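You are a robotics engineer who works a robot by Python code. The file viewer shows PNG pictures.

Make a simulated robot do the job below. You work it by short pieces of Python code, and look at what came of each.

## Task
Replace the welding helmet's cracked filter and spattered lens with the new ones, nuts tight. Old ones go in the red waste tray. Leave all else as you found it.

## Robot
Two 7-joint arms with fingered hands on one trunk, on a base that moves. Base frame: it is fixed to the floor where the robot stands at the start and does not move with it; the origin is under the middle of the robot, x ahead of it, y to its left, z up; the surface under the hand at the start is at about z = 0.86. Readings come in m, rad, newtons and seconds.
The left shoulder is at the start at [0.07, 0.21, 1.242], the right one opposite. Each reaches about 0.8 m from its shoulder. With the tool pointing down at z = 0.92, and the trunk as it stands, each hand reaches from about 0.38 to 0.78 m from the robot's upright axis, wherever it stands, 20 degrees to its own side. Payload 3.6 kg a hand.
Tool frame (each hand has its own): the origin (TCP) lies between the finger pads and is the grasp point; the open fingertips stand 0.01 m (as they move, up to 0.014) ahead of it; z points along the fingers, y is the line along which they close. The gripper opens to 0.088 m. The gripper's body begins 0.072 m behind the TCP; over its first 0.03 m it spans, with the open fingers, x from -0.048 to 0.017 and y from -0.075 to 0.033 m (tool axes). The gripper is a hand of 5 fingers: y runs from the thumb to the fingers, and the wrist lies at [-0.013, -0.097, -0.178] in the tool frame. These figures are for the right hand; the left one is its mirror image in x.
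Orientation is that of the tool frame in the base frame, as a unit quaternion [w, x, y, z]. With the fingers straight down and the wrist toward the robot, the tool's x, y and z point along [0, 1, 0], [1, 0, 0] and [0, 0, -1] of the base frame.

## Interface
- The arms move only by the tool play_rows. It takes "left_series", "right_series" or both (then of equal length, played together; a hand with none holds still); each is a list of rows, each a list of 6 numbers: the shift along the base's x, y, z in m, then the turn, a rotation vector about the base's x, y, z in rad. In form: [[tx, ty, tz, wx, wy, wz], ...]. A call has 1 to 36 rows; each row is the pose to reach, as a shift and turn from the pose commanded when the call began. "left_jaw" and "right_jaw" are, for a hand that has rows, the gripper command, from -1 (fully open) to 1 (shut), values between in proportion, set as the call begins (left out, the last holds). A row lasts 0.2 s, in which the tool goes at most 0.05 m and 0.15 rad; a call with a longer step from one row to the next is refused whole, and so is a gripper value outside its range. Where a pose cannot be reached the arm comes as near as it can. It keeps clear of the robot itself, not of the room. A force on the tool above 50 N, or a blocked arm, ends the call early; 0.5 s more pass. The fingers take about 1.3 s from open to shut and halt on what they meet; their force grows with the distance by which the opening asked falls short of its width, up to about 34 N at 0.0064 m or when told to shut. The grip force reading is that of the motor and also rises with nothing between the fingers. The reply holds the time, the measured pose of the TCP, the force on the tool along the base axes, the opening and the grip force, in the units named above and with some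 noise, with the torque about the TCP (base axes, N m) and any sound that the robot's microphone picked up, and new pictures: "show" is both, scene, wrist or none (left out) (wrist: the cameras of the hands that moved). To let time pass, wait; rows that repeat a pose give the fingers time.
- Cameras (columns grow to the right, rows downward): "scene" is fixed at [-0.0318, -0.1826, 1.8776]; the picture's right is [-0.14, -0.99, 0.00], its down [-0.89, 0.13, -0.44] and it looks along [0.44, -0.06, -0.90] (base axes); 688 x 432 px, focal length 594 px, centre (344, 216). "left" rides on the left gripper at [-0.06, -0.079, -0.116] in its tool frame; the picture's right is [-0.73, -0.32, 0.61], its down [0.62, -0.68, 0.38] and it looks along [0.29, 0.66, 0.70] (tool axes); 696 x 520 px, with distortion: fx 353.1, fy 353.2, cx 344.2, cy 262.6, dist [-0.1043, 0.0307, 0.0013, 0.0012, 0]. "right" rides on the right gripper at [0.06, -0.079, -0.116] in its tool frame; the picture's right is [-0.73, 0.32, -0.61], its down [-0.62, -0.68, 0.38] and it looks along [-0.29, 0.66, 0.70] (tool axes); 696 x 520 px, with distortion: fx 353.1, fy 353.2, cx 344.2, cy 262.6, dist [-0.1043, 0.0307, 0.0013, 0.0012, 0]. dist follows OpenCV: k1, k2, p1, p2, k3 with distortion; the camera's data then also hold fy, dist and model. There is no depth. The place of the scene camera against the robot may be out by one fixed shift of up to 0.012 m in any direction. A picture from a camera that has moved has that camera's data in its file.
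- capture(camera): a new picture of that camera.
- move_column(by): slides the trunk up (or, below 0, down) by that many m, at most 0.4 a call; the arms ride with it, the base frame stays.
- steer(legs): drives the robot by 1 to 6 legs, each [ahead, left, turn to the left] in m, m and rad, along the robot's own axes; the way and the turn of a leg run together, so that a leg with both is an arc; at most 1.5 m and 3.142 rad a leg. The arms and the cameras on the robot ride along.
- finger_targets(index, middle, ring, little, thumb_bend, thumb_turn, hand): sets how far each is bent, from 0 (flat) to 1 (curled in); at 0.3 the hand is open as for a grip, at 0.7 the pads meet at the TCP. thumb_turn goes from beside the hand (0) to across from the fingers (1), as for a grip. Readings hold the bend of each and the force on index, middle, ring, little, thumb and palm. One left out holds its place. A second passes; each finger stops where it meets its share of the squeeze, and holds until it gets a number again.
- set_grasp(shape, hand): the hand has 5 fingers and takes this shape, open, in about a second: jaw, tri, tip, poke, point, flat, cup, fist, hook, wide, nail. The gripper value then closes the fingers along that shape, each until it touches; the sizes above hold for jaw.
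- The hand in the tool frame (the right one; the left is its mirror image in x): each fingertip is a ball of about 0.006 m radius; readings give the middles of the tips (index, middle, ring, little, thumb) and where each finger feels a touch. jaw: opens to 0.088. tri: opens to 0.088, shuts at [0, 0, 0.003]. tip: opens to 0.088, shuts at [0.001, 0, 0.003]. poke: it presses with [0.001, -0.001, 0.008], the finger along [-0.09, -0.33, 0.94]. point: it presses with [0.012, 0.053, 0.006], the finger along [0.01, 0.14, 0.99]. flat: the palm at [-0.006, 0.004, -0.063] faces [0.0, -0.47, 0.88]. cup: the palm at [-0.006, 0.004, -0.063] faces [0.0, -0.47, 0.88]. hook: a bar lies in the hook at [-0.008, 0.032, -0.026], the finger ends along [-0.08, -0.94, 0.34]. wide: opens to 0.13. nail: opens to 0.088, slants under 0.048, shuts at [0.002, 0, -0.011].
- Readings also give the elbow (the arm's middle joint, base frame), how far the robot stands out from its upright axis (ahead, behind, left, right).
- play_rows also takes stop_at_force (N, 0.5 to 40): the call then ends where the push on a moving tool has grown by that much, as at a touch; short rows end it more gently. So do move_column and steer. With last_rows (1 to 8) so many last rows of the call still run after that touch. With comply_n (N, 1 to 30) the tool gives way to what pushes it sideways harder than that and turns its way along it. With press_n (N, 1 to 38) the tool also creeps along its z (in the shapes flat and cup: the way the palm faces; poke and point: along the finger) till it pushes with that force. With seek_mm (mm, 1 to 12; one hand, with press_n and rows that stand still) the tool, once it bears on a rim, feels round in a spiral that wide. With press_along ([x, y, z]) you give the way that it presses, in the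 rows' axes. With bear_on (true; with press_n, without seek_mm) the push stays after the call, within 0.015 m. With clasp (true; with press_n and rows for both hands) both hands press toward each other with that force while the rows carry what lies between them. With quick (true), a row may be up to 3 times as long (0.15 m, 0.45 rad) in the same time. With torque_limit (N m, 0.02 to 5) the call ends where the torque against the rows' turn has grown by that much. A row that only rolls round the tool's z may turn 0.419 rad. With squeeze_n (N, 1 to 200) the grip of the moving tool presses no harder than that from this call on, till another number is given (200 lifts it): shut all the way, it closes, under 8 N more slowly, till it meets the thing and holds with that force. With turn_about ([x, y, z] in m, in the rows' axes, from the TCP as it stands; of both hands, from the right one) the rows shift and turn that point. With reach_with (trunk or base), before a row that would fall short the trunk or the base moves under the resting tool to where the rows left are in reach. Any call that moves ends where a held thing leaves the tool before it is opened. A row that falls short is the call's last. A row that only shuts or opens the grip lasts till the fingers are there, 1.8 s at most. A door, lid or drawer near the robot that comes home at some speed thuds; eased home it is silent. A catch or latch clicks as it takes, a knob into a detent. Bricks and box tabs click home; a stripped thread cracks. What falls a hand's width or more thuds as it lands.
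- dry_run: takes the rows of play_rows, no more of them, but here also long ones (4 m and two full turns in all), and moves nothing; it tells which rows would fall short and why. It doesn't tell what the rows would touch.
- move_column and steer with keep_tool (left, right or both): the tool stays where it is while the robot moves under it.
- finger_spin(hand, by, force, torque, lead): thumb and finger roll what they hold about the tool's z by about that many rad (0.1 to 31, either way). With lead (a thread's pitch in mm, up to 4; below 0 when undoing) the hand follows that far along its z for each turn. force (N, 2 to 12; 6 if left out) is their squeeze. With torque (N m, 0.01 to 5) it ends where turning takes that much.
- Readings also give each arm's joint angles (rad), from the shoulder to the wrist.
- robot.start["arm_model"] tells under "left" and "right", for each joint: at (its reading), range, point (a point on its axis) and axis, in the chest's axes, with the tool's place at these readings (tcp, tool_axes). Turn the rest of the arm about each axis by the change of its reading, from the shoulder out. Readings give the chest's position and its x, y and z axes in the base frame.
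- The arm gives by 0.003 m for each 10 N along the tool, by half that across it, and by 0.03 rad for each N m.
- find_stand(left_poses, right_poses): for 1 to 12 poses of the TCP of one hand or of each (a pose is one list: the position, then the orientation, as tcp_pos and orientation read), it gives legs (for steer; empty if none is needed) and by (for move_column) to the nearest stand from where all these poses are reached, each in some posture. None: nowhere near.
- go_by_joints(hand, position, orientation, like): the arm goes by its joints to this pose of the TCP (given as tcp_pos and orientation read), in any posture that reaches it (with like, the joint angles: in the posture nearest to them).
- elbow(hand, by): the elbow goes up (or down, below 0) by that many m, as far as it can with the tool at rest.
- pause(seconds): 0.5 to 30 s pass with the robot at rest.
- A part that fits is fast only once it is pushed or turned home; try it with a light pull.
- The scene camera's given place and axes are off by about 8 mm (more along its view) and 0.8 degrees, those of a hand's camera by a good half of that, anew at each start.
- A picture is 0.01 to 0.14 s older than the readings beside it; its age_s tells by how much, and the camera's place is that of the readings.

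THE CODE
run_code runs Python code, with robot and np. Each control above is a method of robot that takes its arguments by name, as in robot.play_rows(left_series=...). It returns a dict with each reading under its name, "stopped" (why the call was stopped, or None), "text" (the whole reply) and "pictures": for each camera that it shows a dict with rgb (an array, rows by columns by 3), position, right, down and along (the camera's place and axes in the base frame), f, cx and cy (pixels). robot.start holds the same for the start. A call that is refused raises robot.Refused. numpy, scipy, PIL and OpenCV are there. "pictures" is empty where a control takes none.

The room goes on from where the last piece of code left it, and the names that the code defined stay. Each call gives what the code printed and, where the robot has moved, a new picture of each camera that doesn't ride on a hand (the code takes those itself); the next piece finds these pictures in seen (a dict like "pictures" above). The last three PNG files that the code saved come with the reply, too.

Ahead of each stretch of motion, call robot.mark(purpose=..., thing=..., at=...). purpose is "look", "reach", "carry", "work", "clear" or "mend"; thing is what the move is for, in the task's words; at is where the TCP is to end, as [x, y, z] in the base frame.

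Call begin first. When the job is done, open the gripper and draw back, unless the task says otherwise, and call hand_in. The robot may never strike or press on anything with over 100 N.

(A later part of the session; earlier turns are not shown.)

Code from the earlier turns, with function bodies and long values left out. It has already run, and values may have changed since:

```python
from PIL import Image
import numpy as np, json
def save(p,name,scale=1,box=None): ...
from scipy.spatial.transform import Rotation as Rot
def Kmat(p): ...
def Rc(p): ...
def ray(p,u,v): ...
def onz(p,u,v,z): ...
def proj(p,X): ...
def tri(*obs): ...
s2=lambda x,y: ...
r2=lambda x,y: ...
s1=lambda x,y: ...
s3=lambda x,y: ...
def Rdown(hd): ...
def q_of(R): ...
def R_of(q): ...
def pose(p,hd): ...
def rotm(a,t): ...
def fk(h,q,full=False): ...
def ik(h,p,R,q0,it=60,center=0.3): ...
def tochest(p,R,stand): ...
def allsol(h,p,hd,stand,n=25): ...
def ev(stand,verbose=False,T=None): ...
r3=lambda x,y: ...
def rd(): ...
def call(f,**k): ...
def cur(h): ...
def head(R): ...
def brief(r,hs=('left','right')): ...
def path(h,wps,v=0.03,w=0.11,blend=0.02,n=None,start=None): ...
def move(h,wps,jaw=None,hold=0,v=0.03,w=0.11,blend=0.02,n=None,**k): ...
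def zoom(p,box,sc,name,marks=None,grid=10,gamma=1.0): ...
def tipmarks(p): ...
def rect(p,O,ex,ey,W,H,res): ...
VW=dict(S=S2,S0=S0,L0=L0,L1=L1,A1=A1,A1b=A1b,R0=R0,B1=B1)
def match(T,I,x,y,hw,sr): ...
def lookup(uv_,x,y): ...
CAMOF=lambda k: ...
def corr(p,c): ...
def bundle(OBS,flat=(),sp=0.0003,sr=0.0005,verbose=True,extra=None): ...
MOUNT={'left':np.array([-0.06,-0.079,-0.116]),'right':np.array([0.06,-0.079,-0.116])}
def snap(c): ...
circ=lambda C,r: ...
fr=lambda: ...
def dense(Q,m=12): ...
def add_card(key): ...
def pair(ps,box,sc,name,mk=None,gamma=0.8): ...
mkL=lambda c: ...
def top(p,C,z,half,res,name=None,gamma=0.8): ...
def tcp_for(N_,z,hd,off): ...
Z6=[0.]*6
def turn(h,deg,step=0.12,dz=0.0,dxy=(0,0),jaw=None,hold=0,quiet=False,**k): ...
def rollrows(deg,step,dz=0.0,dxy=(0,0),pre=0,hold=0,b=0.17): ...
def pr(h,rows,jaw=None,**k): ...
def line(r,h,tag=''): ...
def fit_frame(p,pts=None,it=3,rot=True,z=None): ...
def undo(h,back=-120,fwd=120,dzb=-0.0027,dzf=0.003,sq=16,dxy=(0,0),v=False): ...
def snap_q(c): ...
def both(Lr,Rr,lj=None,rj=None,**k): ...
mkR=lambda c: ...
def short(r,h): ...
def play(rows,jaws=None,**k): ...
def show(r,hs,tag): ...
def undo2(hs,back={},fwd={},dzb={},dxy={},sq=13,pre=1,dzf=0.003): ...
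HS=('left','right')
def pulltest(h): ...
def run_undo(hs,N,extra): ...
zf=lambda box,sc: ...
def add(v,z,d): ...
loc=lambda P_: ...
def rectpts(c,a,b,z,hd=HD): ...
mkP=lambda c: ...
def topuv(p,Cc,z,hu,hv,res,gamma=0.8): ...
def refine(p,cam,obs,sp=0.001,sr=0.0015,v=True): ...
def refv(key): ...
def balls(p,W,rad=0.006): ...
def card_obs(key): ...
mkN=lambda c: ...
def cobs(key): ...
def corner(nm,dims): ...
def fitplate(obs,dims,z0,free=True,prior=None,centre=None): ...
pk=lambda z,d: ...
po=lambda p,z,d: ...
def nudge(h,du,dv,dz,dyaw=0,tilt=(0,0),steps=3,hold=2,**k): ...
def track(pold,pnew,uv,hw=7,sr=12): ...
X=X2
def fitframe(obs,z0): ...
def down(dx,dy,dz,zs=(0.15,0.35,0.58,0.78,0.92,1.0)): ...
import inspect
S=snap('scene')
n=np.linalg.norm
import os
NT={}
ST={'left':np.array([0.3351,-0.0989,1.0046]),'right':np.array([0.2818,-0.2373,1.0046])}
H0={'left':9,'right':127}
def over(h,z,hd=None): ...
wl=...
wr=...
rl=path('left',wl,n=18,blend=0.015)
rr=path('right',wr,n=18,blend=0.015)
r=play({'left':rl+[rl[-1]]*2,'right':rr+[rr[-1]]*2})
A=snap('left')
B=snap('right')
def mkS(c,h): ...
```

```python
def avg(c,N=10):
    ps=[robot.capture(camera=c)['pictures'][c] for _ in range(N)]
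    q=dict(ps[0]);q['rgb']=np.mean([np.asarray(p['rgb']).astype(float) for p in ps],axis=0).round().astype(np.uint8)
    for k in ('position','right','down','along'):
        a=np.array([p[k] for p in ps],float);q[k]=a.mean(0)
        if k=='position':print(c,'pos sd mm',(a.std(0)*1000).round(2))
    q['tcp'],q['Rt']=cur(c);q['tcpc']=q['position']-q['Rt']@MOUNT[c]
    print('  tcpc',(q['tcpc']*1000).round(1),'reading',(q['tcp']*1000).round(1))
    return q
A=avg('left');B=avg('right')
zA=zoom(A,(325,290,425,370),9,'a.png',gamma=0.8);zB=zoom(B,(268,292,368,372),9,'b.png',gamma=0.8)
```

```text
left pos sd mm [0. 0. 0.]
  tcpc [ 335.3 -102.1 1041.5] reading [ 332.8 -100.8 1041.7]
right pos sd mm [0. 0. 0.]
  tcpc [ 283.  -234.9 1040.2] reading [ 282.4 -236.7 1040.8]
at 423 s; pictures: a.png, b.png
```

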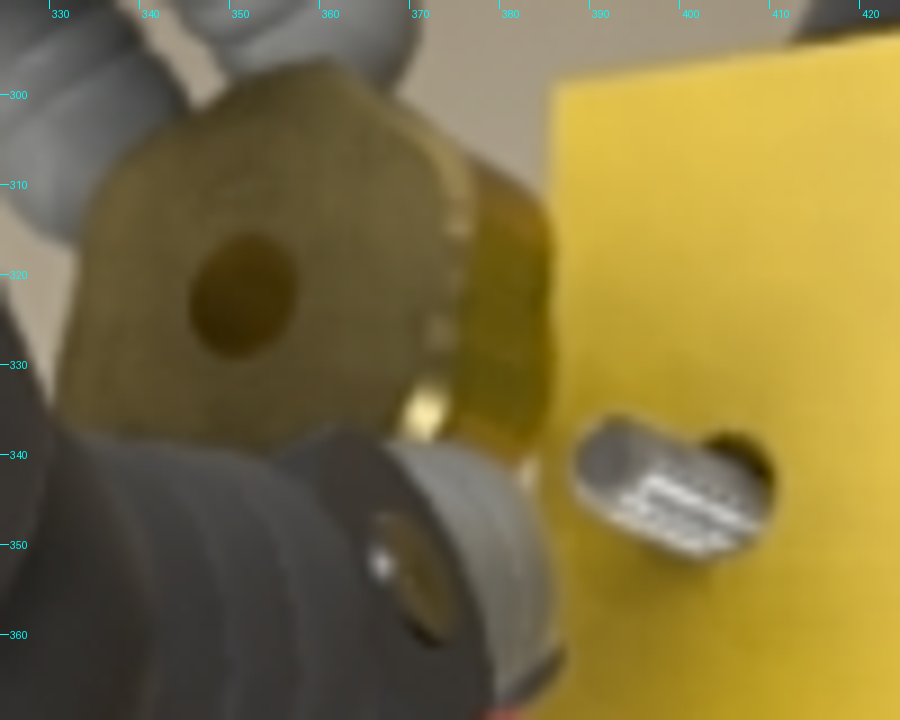

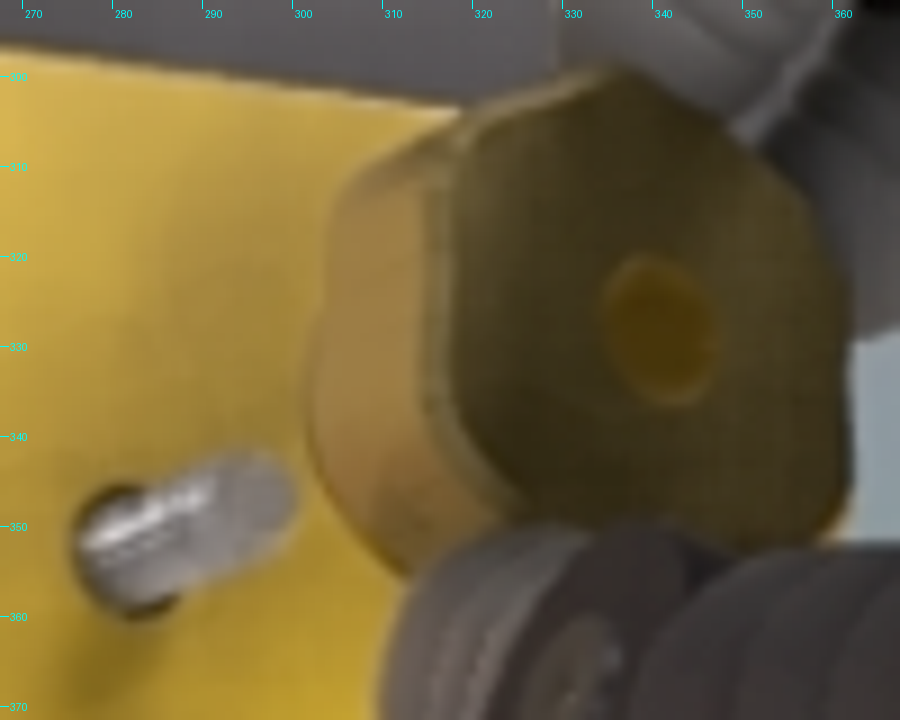

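```python
VW['A44']=A;VW['B43']=B
oA=card_obs('A44')
cA=refine(A,'left',oA)
print('frame',np.round(fr(),4))
zA2=zoom(A,(370,240,696,430),4.5,'a.png',[proj(cA,ST['left']),proj(cA,dense(fr()))]+[proj(cA,X[k]) for k in ('wFL','wFR','wNL','wNR')],gamma=0.8)
for h,c,p,un,us in (('left',cA,A,zA(243,296),zA(616,460)),('left',corr(A,'left'),A,zA(243,296),zA(616,460)),('right',corr(B,'right'),B,zB(660,331),zB(250,497))):
    tz=p['tcpc'][2]+(c['position']-corr(p,h)['position'])[2]
    Sx=onz(c,*us,1.0046)
    for dz in (0.0,0.001,0.002):
        Nn=onz(c,*un,tz+dz);print(h,'tcp z',round(tz,4),'dz',dz,'nut',(Nn*1000).round(1),'stud',(Sx*1000).round(1),'stud-nut',((Sx-Nn)*1000).round(1)[:2])
```

```text
A44 ['c0', 'c12', 'c13', 'c14', 'c16', 'c17', 'c18', 'c21', 'c22', 'c23', 'c27', 'c30', 'c32', 'c33', 'c5', 'c6', 'c8', 'c9']
  refine 18 pts, res [0.5 0.3 0.7 0.3 0.  0.2 0.3 0.2 0.3 0.3 0.3 0.2 0.2 0.5 0.4 0.7 0.3 0.3] shift mm [0.3 1.3 0.3] rot [-0.4 -1.5 -0.1]
frame [[ 0.3668 -0.0965  0.992 ]
 [ 0.3037 -0.2602  0.9917]
 [ 0.2498 -0.2395  0.9918]
 [ 0.3128 -0.0755  0.9917]
 [ 0.3668 -0.0965  0.992 ]]
left tcp z 1.0418 dz 0.0 nut [ 335.3  -98.9 1041.8] stud [ 335.2  -99.5 1004.6] stud-nut [-0.1 -0.6]
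left tcp z 1.0418 dz 0.001 nut [ 334.7  -99.5 1042.8] stud [ 335.2  -99.5 1004.6] stud-nut [0.5 0. ]
left tcp z 1.0418 dz 0.002 nut [ 334.1 -100.1 1043.8] stud [ 335.2  -99.5 1004.6] stud-nut [1.1 0.6]
left tcp z 1.0415 dz 0.0 nut [ 334.9 -100.5 1041.5] stud [ 334.7 -101.2 1004.6] stud-nut [-0.3 -0.7]
left tcp z 1.0415 dz 0.001 nut [ 334.3 -101.  1042.5] stud [ 334.7 -101.2 1004.6] stud-nut [ 0.3 -0.2]
left tcp z 1.0415 dz 0.002 nut [ 333.7 -101.6 1043.5] stud [ 334.7 -101.2 1004.6] stud-nut [0.9 0.4]
right tcp z 1.0402 dz 0.0 nut [ 282.3 -236.8 1040.2] stud [ 282.  -237.  1004.6] stud-nut [-0.3 -0.2]
right tcp z 1.0402 dz 0.001 nut [ 282.3 -237.6 1041.2] stud [ 282.  -237.  1004.6] stud-nut [-0.3  0.6]
right tcp z 1.0402 dz 0.002 nut [ 282.3 -238.5 1042.2] stud [ 282.  -237.  1004.6] stud-nut [-0.3  1.5]
at 423 s; pictures: a.png
```

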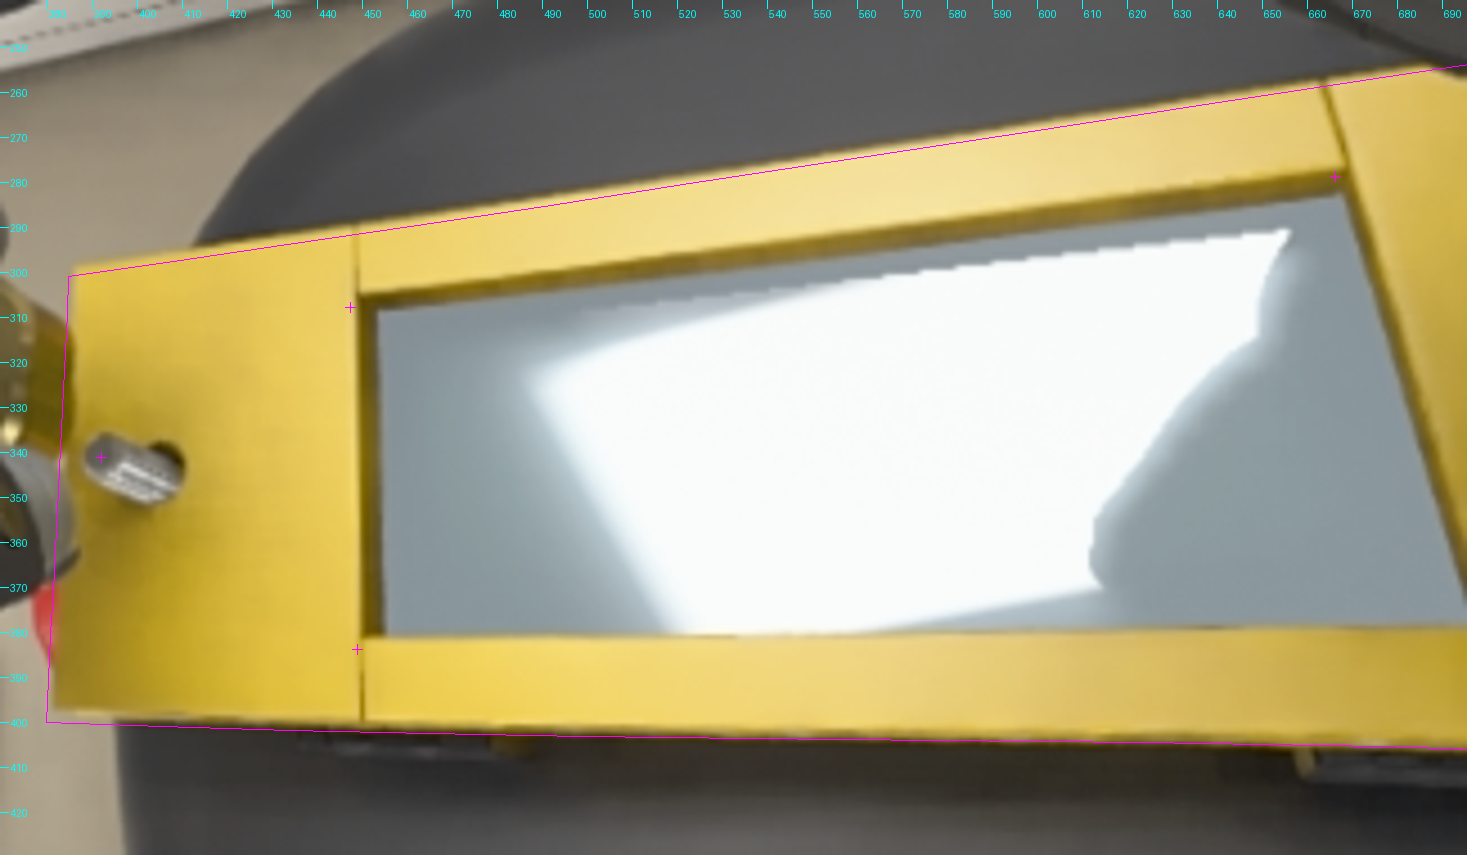

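```python
A0,B0=A,B
r=play({'left':down(0.0004,0.0,-0.0190)+[[0.0004,0,-0.019,0,0,0]]*2,'right':down(-0.0003,0.0003,-0.0178)+[[-0.0003,0.0003,-0.0178,0,0,0]]*2});show(r,HS,'lower')
A=avg('left',6);B=avg('right',6);VW['A45']=A;VW['B44']=B
cA=refine(A,'left',card_obs('A45'))
zA=zoom(A,(310,270,500,430),6,'a.png',gamma=0.8);zB=zoom(B,(225,275,415,435),6,'b.png',gamma=0.8)
zB0=zoom(B0,(225,275,415,435),6,'b0.png',gamma=0.8)
```

```text
lower 424.5  l [ 335.  -102.2 1021.4] hd9 F[ 0.  -0.6 -0.5] Tz-0.03 w18.5 x[-7 9 1] y[14 16 -16] | r [ 281.4 -235.  1023.1] hd127 F[ 0.1 -0.1 -0.4] Tz-0.02 w17.1 x[8 -7 -0] y[15 13 -18]
left pos sd mm [0. 0. 0.]
  tcpc [ 336.2 -100.8 1021.9] reading [ 335.  -102.2 1021.4]
right pos sd mm [0. 0. 0.]
  tcpc [ 281.5 -231.7 1022.9] reading [ 281.4 -235.  1023.1]
A45 ['c0', 'c12', 'c13', 'c14', 'c16', 'c17', 'c18', 'c21', 'c22', 'c23', 'c27', 'c30', 'c32', 'c33', 'c5', 'c8', 'c9']
  refine 17 pts, res [0.4 0.  0.1 0.1 0.2 0.2 0.1 0.  0.2 0.  0.5 0.1 0.3 0.6 0.4 0.2 0.4] shift mm [0.2 0.8 0.1] rot [-0.6 -0.3 -1.1]
at 424 s; pictures: scene, a.png, b.png, b0.png
```

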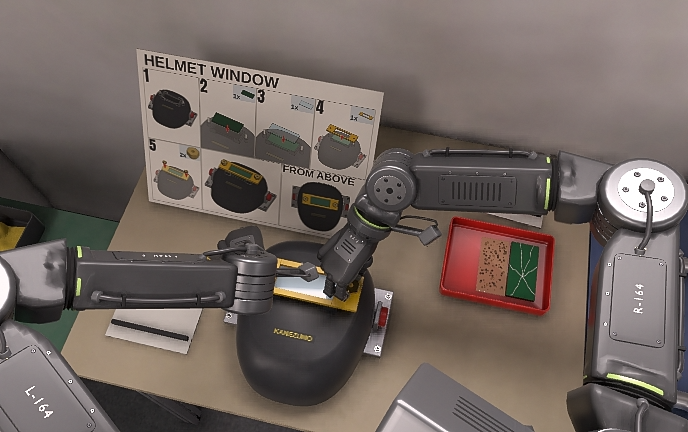

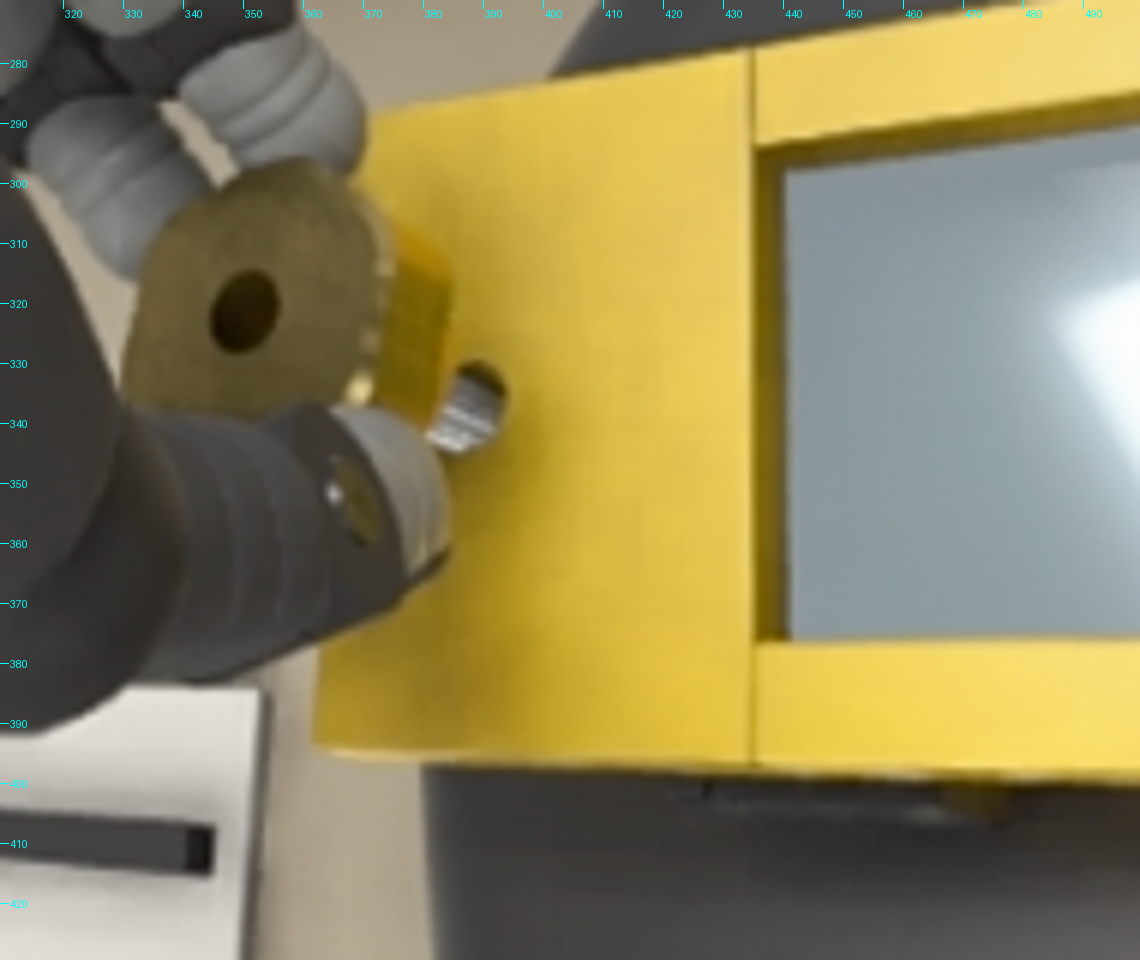

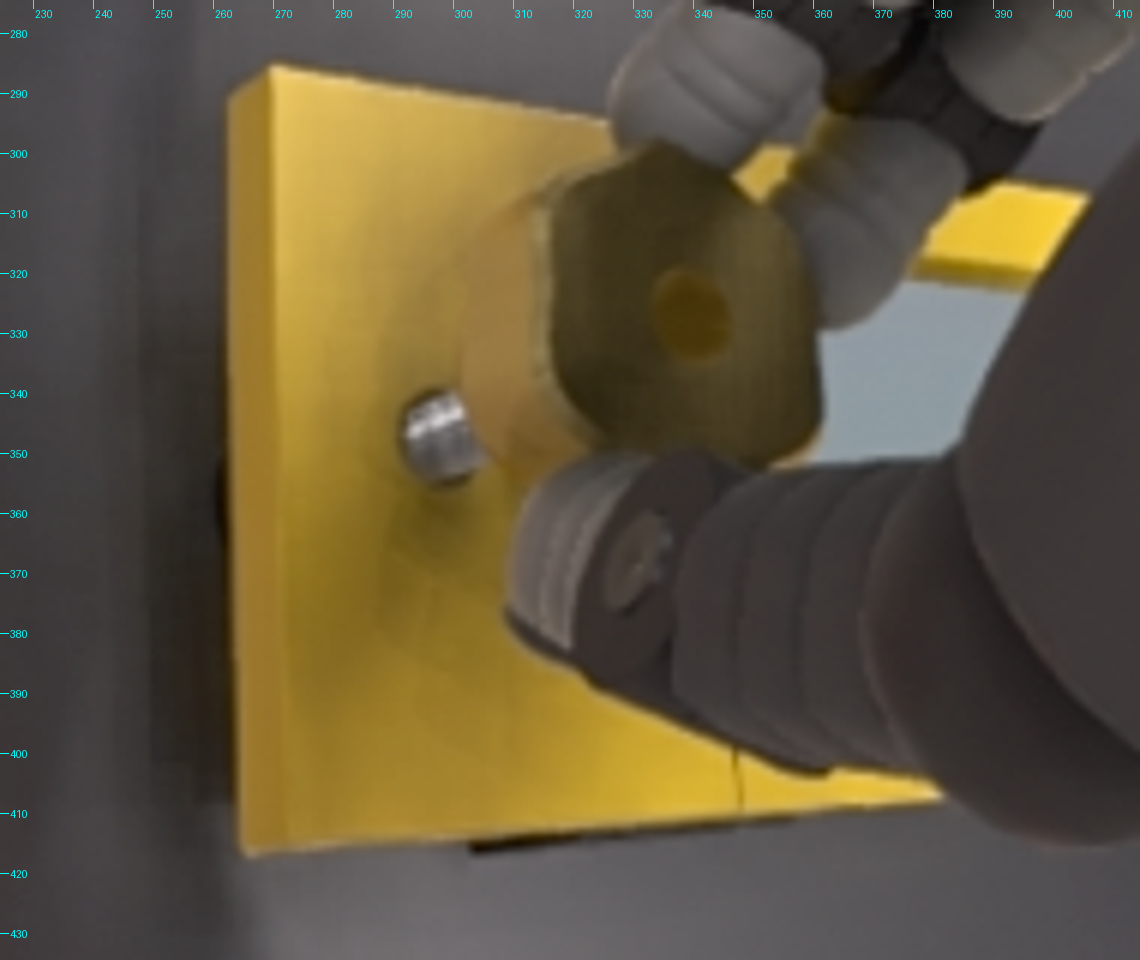

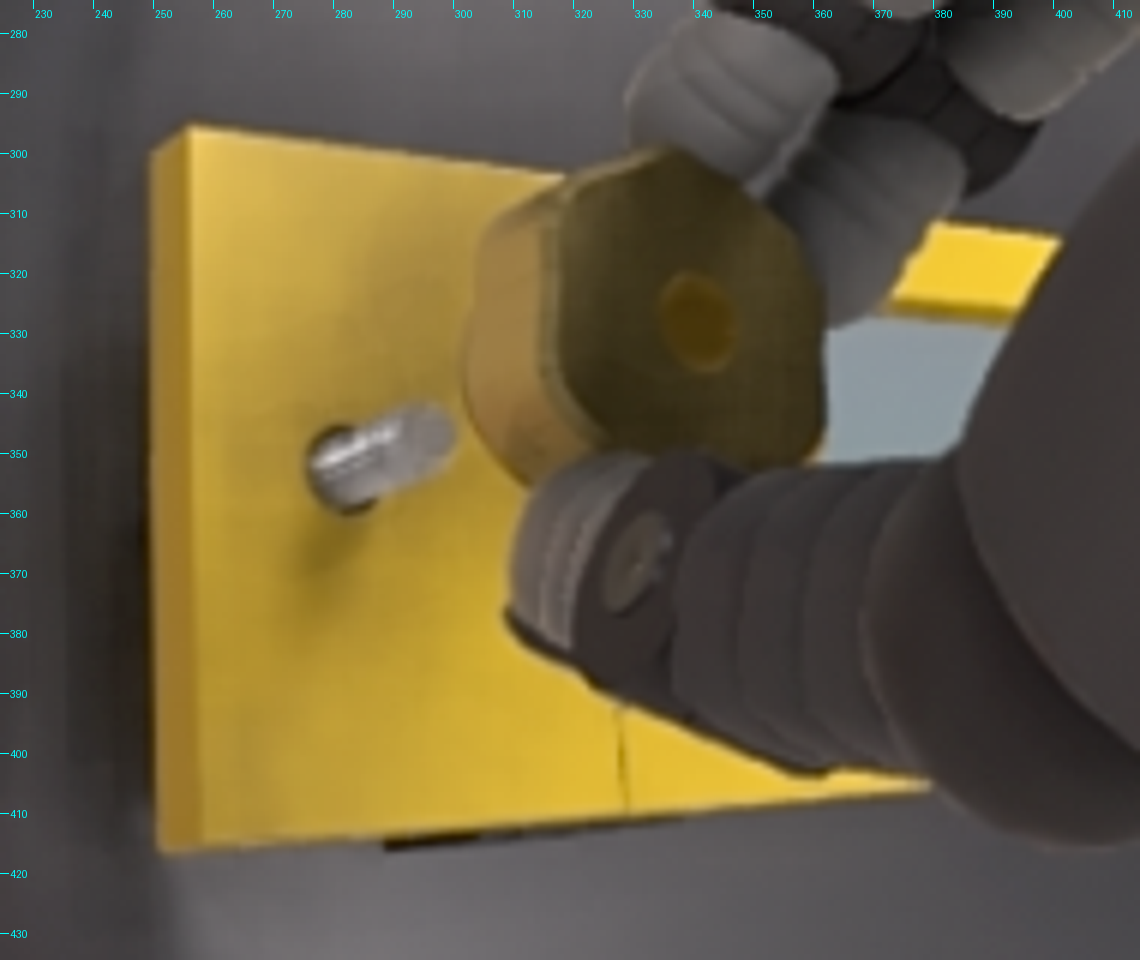

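```python
cB0=corr(B0,'right')
f0=[(192,126),(203,848),(345,469),(627,816)];f1=[(274,66),(288,850),(444,438),(742,812)]
P0=[onz(cB0,*zB0(*q),0.9917) for q in f0];print(np.round(P0,4),n(P0[0]-P0[1]))
cB=refine(B,'right',[(P,zB(*q)) for P,q in zip(P0,f1)],sp=0.002)
SR=onz(cB0,295.3,346.7,1.0046);SL=np.array([0.3352,-0.0995,1.0046])
for h,c,p,un,Sx in (('left',cA,A,zA(245,311),SL),('right',cB,B,zB(692,314),SR)):
    tz=p['tcpc'][2]+c['shift'][2]
    for dz in (0.0,0.001,0.002):
        Nn=onz(c,*un,tz+dz);print(h,np.round(un,1),'tcp z',round(tz,4),'dz',dz,'nut',(Nn*1000).round(1),'stud',(Sx*1000).round(1),'stud-nut',((Sx-Nn)*1000).round(1)[:2])
print(np.round(A['Rt'],3),np.round(B['Rt'],3))
# nut model overlay: hexagon with 24 mm flats
def hexm(c,C,ph,tilt=np.eye(3),r=0.0135):
    a=np.radians(ph+60*np.arange(7));top_=np.array([r*np.cos(a),r*np.sin(a),0*a]).T
    return [proj(c,C+top_@tilt.T),proj(c,C+(top_-[0,0,0.010])@tilt.T),proj(c,circ(C,0.003))]
NLc=onz(cA,*zA(245,311),A['tcpc'][2]+cA['shift'][2]+0.0012);NRc=onz(cB,*zB(692,314),B['tcpc'][2]+cB['shift'][2]+0.0006)
zoom(A,(315,285,405,365),9,'a.png',hexm(cA,NLc,9+30)+[proj(cA,np.array([SL,SL-[0,0,0.0129]]))],gamma=0.7);zoom(B,(285,290,375,370),9,'b.png',hexm(cB,NRc,127+30)+[proj(cB,np.array([SR,SR-[0,0,0.0129]]))],gamma=0.7)
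Image.fromarray(np.hstack([np.array(Image.open('a.png')),np.array(Image.open('b.png'))])).save('ab.png')
os.remove('a.png');os.remove('b.png')
```

```text
[[ 0.2504 -0.2393  0.9917]
 [ 0.3044 -0.2606  0.9917]
 [ 0.2822 -0.2372  0.9917]
 [ 0.319  -0.2238  0.9917]] 0.05805434372475267
  refine 4 pts, res [0.1 0.8 0.7 0.7] shift mm [ 1.2 -1.3 -0.5] rot [-0.4 -0.3  0.1]
left [350.3 321.3] tcp z 1.022 dz 0.0 nut [ 336.8  -97.9 1022. ] stud [ 335.2  -99.5 1004.6] stud-nut [-1.6 -1.6]
left [350.3 321.3] tcp z 1.022 dz 0.001 nut [ 336.2  -98.5 1023. ] stud [ 335.2  -99.5 1004.6] stud-nut [-1. -1.]
left [350.3 321.3] tcp z 1.022 dz 0.002 nut [ 335.6  -99.1 1024. ] stud [ 335.2  -99.5 1004.6] stud-nut [-0.4 -0.4]
right [339.8 326.8] tcp z 1.0224 dz 0.0 nut [ 281.1 -235.1 1022.4] stud [ 282.  -237.  1004.6] stud-nut [ 0.9 -1.9]
right [339.8 326.8] tcp z 1.0224 dz 0.001 nut [ 281.1 -236.  1023.4] stud [ 282.  -237.  1004.6] stud-nut [ 0.9 -1. ]
right [339.8 326.8] tcp z 1.0224 dz 0.002 nut [ 281.1 -236.9 1024.4] stud [ 282.  -237.  1004.6] stud-nut [ 0.9 -0.1]
[[-0.155  0.988  0.   ]
 [ 0.988  0.155 -0.003]
 [-0.003 -0.    -1.   ]] [[-0.797 -0.605 -0.001]
 [-0.605  0.797  0.002]
 [-0.001  0.002 -1.   ]]
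at 424 s; pictures: ab.png
```

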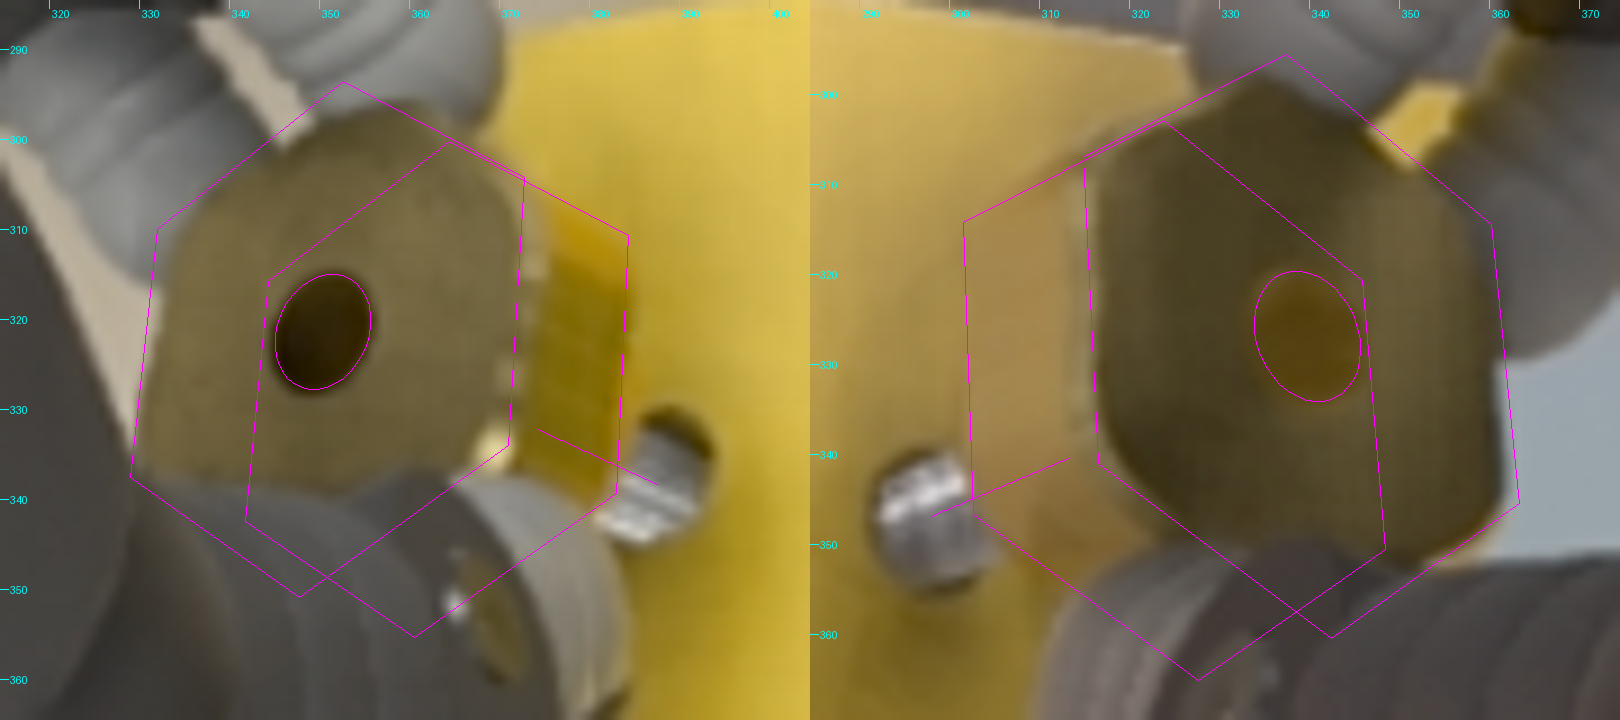

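```python
def sink(dx,dy,zs): return [[dx*min(1,(i+1)/2),dy*min(1,(i+1)/2),z/1000,0.,0.,0.] for i,z in enumerate(zs)]
zs=[-0.6,-1.3,-2.3,-3.5,-5,-6.8,-8.6,-10.2,-11.6,-12.8,-13.8,-14.6,-14.6,-14.6]
r=play({'left':sink(-0.0008,-0.0008,zs),'right':sink(0.0009,-0.0012,zs)},stop_at_force=4);show(r,HS,'sink')
print(r['text'][:600])
def look2(tagA=None):
    A=avg('left',4);B=avg('right',4)
    global zA,zB
    zA=zoom(A,(310,275,440,405),6,'a.png',gamma=0.8);zB=zoom(B,(255,280,385,410),6,'b.png',gamma=0.8)
    Image.fromarray(np.hstack([np.array(Image.open('a.png')),np.array(Image.open('b.png'))])).save('ab.png')
    os.remove('a.png');os.remove('b.png');return A,B
A,B=look2()
```

```text
sink 427.1 stopped in row 11 (right hand): the force on the tool changed by as much as was asked; the commanded pose now lies on the row's line, as far along as the tool got l [ 334.2 -101.4 1011.8] hd9 F[ 0.7 -0.2 -0.7] Tz-0.02 w17.5 x[-7 8 -0] y[14 16 -17] | r [ 281.5 -235.2 1013.2] hd127 F[ 1.1  1.  -1.3] Tz-0.02 w19.0 x[8 -7 1] y[15 13 -18]
time: 427.1
left_tcp_pos: [0.3342, -0.1014, 1.0118]
left_orientation: [0.001, 0.65, 0.76, -0.001]
left_force: [0.7, -0.2, -0.7]
left_wrist_torque: [-0.02, -0.02, -0.02]
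left_gripper_width: 0.0175
left_gripper_force: 12.0
left_shape: tri
left_bend: [0.62, 0.61, 1.0, 1.0, 0.61, 1.0]
left_finger forces: [6.6, 5.5, 0.0, 0.1, 10.7, 0.0]
left_fingertips: [[-0.0066, 0.0142, 0.0037], [0.0075, 0.0161, 0.0029], [0.0212, -0.004, -0.056], [0.0309, -0.0039, -0.0587], [-0.0001, -0.0174, 0.0026]]
left_touch: [[-0.0065, 0.0107, 0.0039], [0.0079, 0.0116, 0.0025], -, -, [0.0016, -0.0136, 0.0014]]
left_joint ang
left pos sd mm [0. 0. 0.]
  tcpc [ 336.6 -101.  1010.4] reading [ 334.2 -101.4 1011.8]
right pos sd mm [0. 0. 0.]
  tcpc [ 284.8 -233.8 1012.4] reading [ 281.5 -235.2 1013.2]
at 427 s; pictures: scene, ab.png
```

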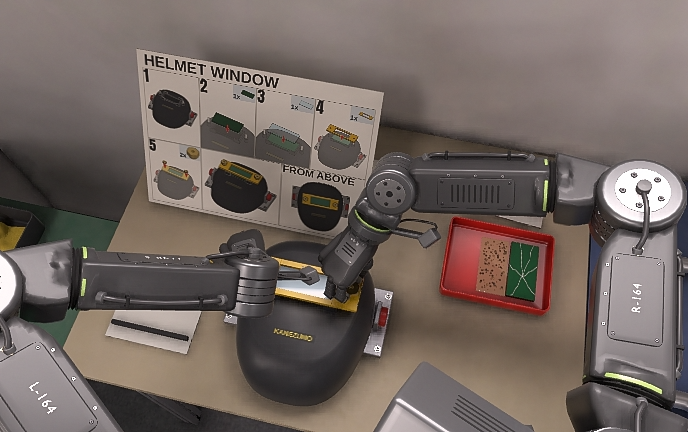

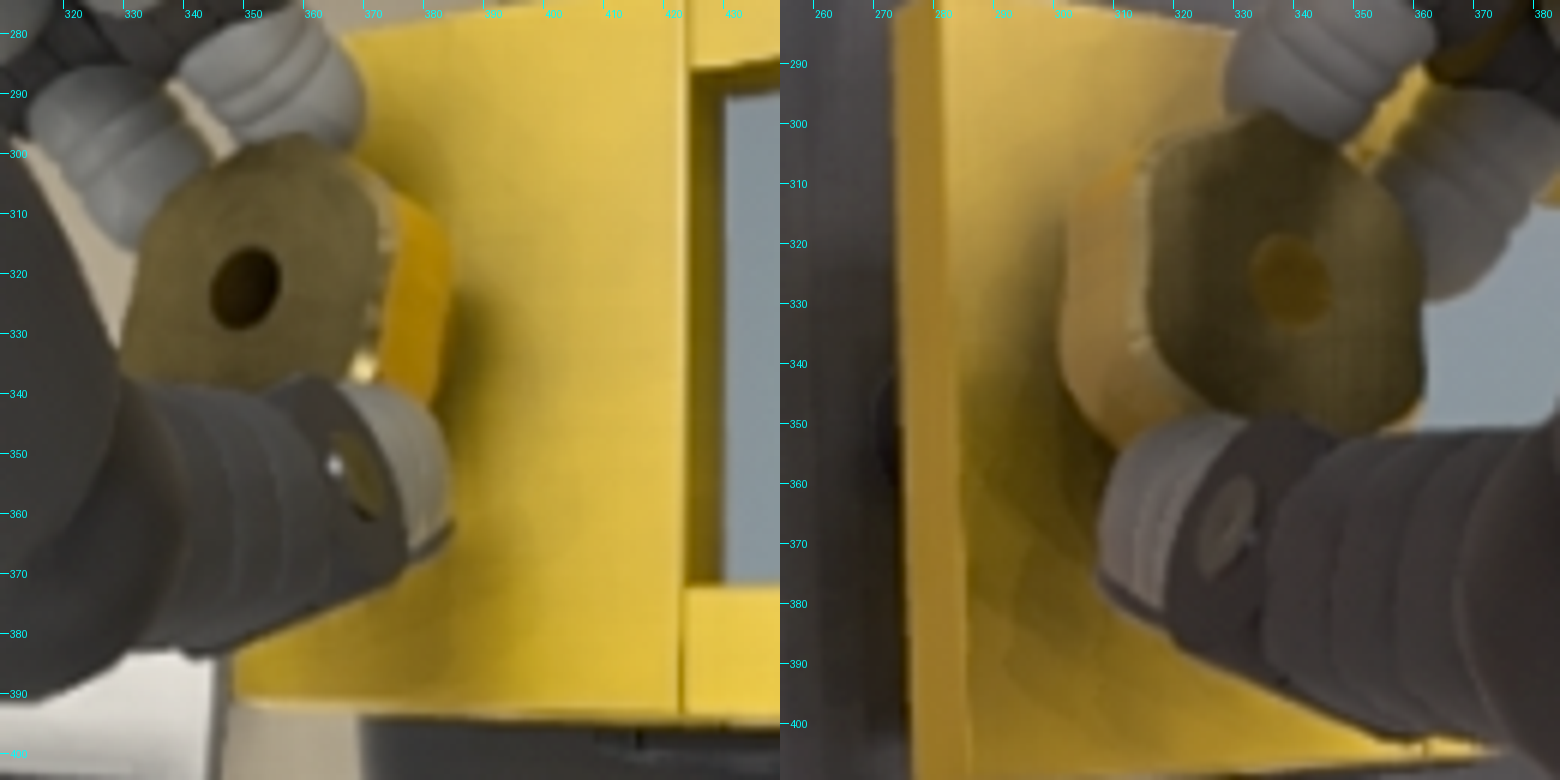

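```python
zs=[-0.8,-1.6,-2.4,-3.2,-4,-4.6,-4.6,-4.6]
r=play({'left':sink(0,0,zs),'right':sink(0.0003,0.0003,zs)},stop_at_force=6);show(r,HS,'sink')
for h in HS:print(h,r[h+'_force'],r.get(h+'_mean force'),r[h+'_wrist_torque'],r[h+'_finger forces'])
A,B=look2()
```

```text
sink 429.0 stopped in row 7 (left hand): the force on the tool changed by as much as was asked; the commanded pose now lies on the row's line, as far along as the tool got l [ 335.1 -101.1 1010.6] hd9 F[1.7 1.  0.3] Tz-0.02 w18.8 x[-8 7 -0] y[14 15 -17] | r [ 283.5 -234.9 1009.5] hd127 F[ 0.2  2.1 -0.8] Tz-0.07 w18.2 x[8 -7 1] y[15 13 -17]
left [1.7, 1.0, 0.3] None [0.01, 0.0, -0.02] [7.1, 5.7, 0.0, 0.1, 10.7, 0.1]
right [0.2, 2.1, -0.8] None [0.01, 0.0, -0.07] [5.1, 7.7, 0.0, 0.1, 10.3, 0.0]
left pos sd mm [0. 0. 0.]
  tcpc [ 336.4 -101.9 1007.9] reading [ 335.1 -101.1 1010.6]
right pos sd mm [0. 0. 0.]
  tcpc [ 283.2 -233.4 1009.3] reading [ 283.5 -234.9 1009.5]
at 429 s; pictures: scene, ab.png
```

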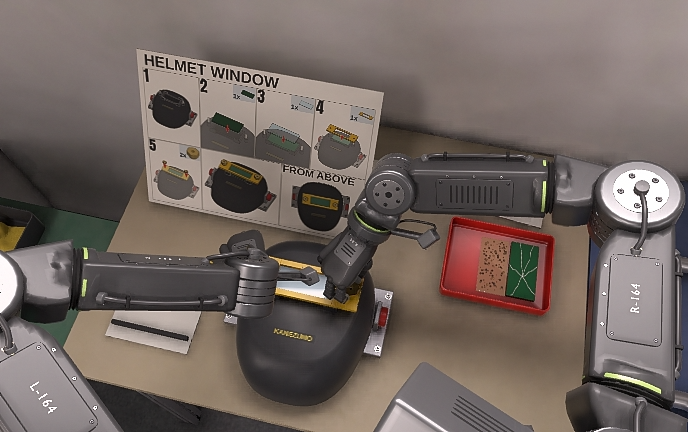

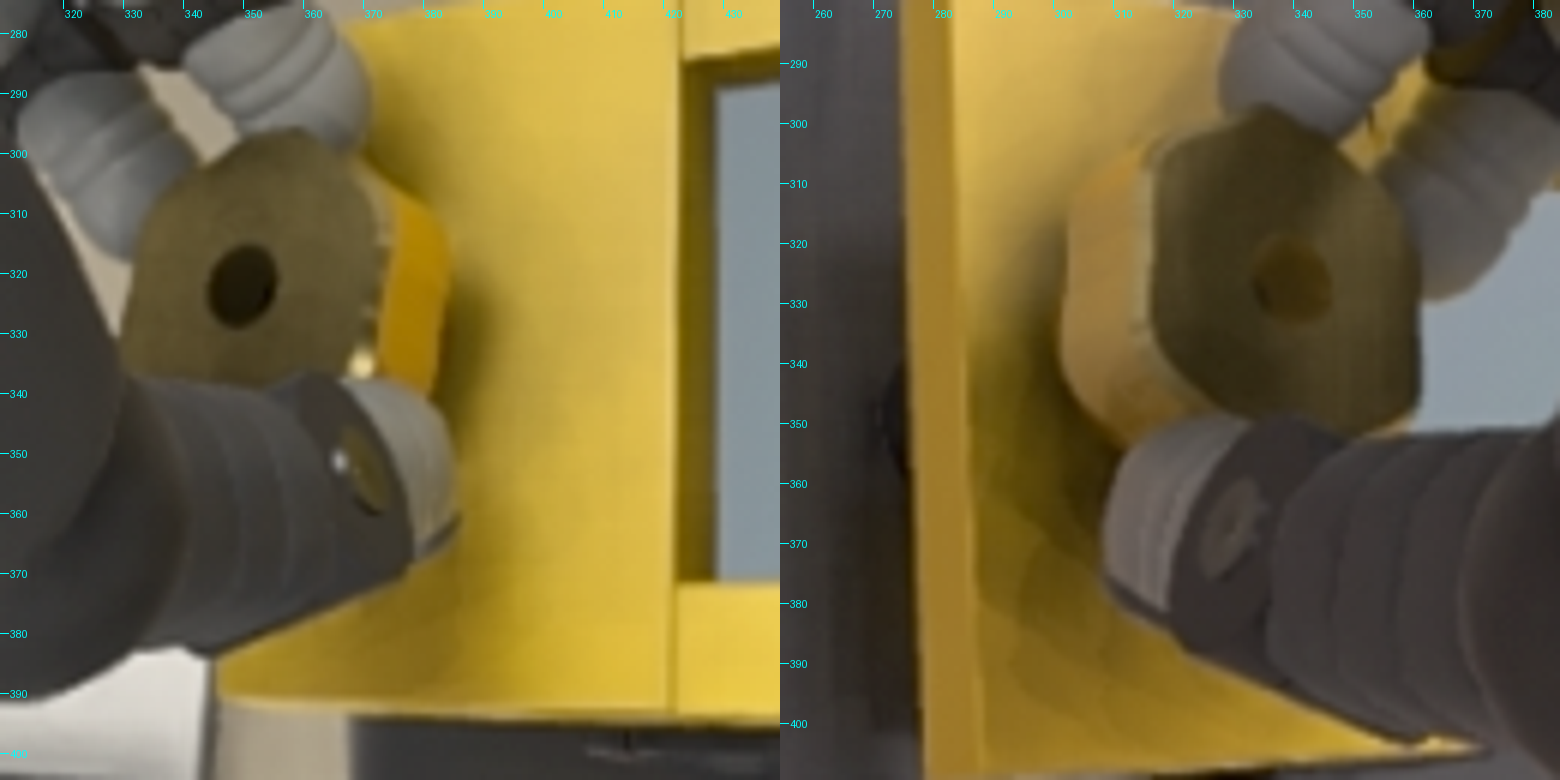

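```python
def arc(h,deg,step,dz=0.0,o_tool=(0,0),dxy=(0,0),pre=0,hold=0,dz0=0.0):
    """roll about a vertical axis that lies o_tool (m) from the TCP"""
    R=cur(h)[1];o=R@np.array([o_tool[0],o_tool[1],0.]);o[2]=0
    rows=rollrows(deg,step,dz=dz,dxy=dxy,pre=pre,hold=hold);out=[]
    for i,q in enumerate(rows):
        d=o-Rot.from_rotvec([0,0,q[5]]).apply(o)
        out.append([float(q[0]+d[0]),float(q[1]+d[1]),float(q[2]+dz0*min(1,(i+1)/2)),0.,0.,q[5]])
    return out
OT={'left':(0.0015,0.0),'right':(0.002,-0.001)}
robot.mark(purpose='work',thing='nuts',at=[0.335,-0.099,1.005])
TURN={'left':0,'right':0}
r=play({'left':arc('left',-120,0.2,dz=-0.0005,dz0=-0.001,o_tool=OT['left'],hold=2),'right':arc('right',-120,0.2,dz=-0.0007,dz0=-0.0015,o_tool=OT['right'],hold=2)},torque_limit=0.25);show(r,HS,'turn')
for h in HS:print(h,r[h+'_force'],r.get(h+'_mean force'),r[h+'_wrist_torque'],r[h+'_finger forces'])
A,B=look2()
```

```text
turn 432.1  l [ 332.1  -98.3 1007.3] hd-111 F[-1.7  1.7  0.4] Tz0.02 w18.3 x[-7 7 -1] y[12 15 -16] | r [ 283.7 -241.5 1008.1] hd7 F[ 1.3 -4.8  3.1] Tz0.03 w18.6 x[6 -8 0] y[14 12 -17]
left [-0.6, 2.0, 0.4] [-1.68, 1.68, 0.45] [0.02, 0.02, 0.02] [5.8, 6.1, 0.0, 0.0, 11.8, 0.0]
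right [2.5, -5.0, 3.7] [1.3, -4.83, 3.14] [-0.02, -0.02, 0.03] [5.3, 8.3, 0.1, 0.0, 12.2, 0.1]
left pos sd mm [0. 0. 0.]
  tcpc [ 332.3  -98.1 1007.5] reading [ 332.1  -98.3 1007.3]
right pos sd mm [0. 0. 0.]
  tcpc [ 284.5 -239.4 1008. ] reading [ 283.7 -241.5 1008.1]
at 432 s; pictures: scene, ab.png
```

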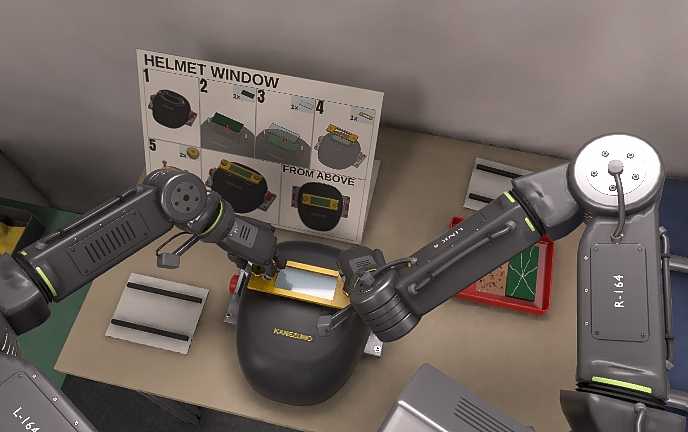

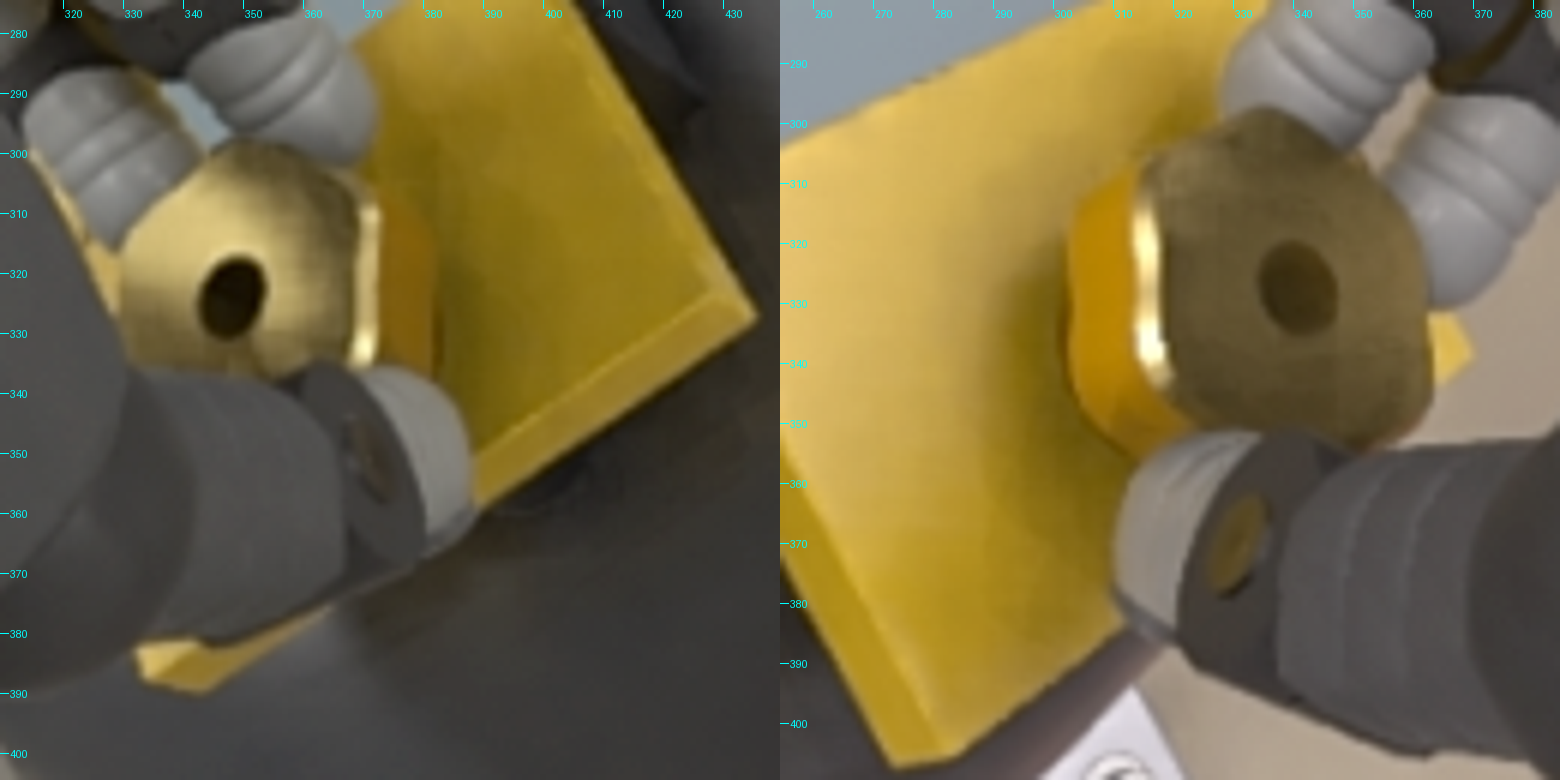

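```python
TURN={'left':120,'right':120}
def do2(hs,back={},fwd={},dzb={},dxy={},sq=13,dzf={},tl=0.2,step=0.25,ot={}):
    r=play({h:rollrows(back.get(h,120),0.27,dz=dzb.get(h,0.0),dxy=dxy.get(h,(0,0)),pre=1) for h in hs},0.1)
    if r['stopped']:show(r,hs,'back');return r
    r=play({h:[Z6] for h in hs},1,squeeze_n=sq);show(r,hs,'grip')
    r=play({h:arc(h,-fwd.get(h,120),step,dz=dzf.get(h,-0.00027),o_tool=ot.get(h,(0,0)),hold=2) for h in hs},torque_limit=tl);show(r,hs,'turn')
    if not r['stopped']:
        for h in hs:TURN[h]+=fwd.get(h,120)
    return r
r=do2(HS,dzb={'left':0.0003,'right':0.001},dxy={'left':(0.0011,-0.0002),'right':(-0.0011,0.0014)},dzf={'left':-0.0013,'right':-0.0013})
if not r['stopped'] and all(r[h+'_gripper_width']>0.013 and n(r[h+'_mean force'][:2])<8 for h in HS):
    r=do2(HS,dzb={'left':0.001,'right':0.001},dzf={'left':-0.0013,'right':-0.0013})
A,B=look2()
```

```text
grip 439.4  l [ 335.  -101.  1006.3] hd9 F[ 0.6 -0.1  0. ] Tz-0.01 w20.1 x[-7 7 -1] y[15 15 -17] | r [ 282.5 -240.1 1007.9] hd127 F[-0.4  0.5  0. ] Tz0.02 w21.0 x[8 -8 0] y[17 17 -15]
turn 442.3  l [ 332.8  -98.7 1006.7] hd-111 F[-4.   2.9  1.4] Tz0.06 w17.2 x[-7 8 -2] y[14 15 -17] | r [ 279.  -239.1 1007. ] hd8 F[-2.9 -4.3  3.2] Tz-0.01 w20.3 x[7 -8 -1] y[15 14 -15]
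grip 448.7  l [ 333.2  -98.5 1006.3] hd9 F[-0.2  0.1  0. ] Tz0.01 w21.8 x[-7 7 1] y[17 16 -16] | r [ 282.6 -237.7 1007.1] hd127 F[-0.2  0.2  0. ] Tz-0.02 w19.8 x[8 -8 1] y[16 16 -16]
turn 451.6  l [ 335.3  -98.8 1005.3] hd-111 F[ 2.2  1.9 -0.1] Tz0.01 w20.6 x[-6 8 -1] y[15 16 -15] | r [ 281.8 -238.2 1007.9] hd7 F[-3.2  0.1 -0. ] Tz0.02 w20.0 x[8 -8 -1] y[16 15 -17]
left pos sd mm [0. 0. 0.]
  tcpc [ 335.7 -100.1 1006.1] reading [ 335.3  -98.8 1005.3]
right pos sd mm [0. 0. 0.]
  tcpc [ 281.8 -237.1 1007.7] reading [ 281.8 -238.2 1007.9]
at 452 s; pictures: scene, ab.png
```

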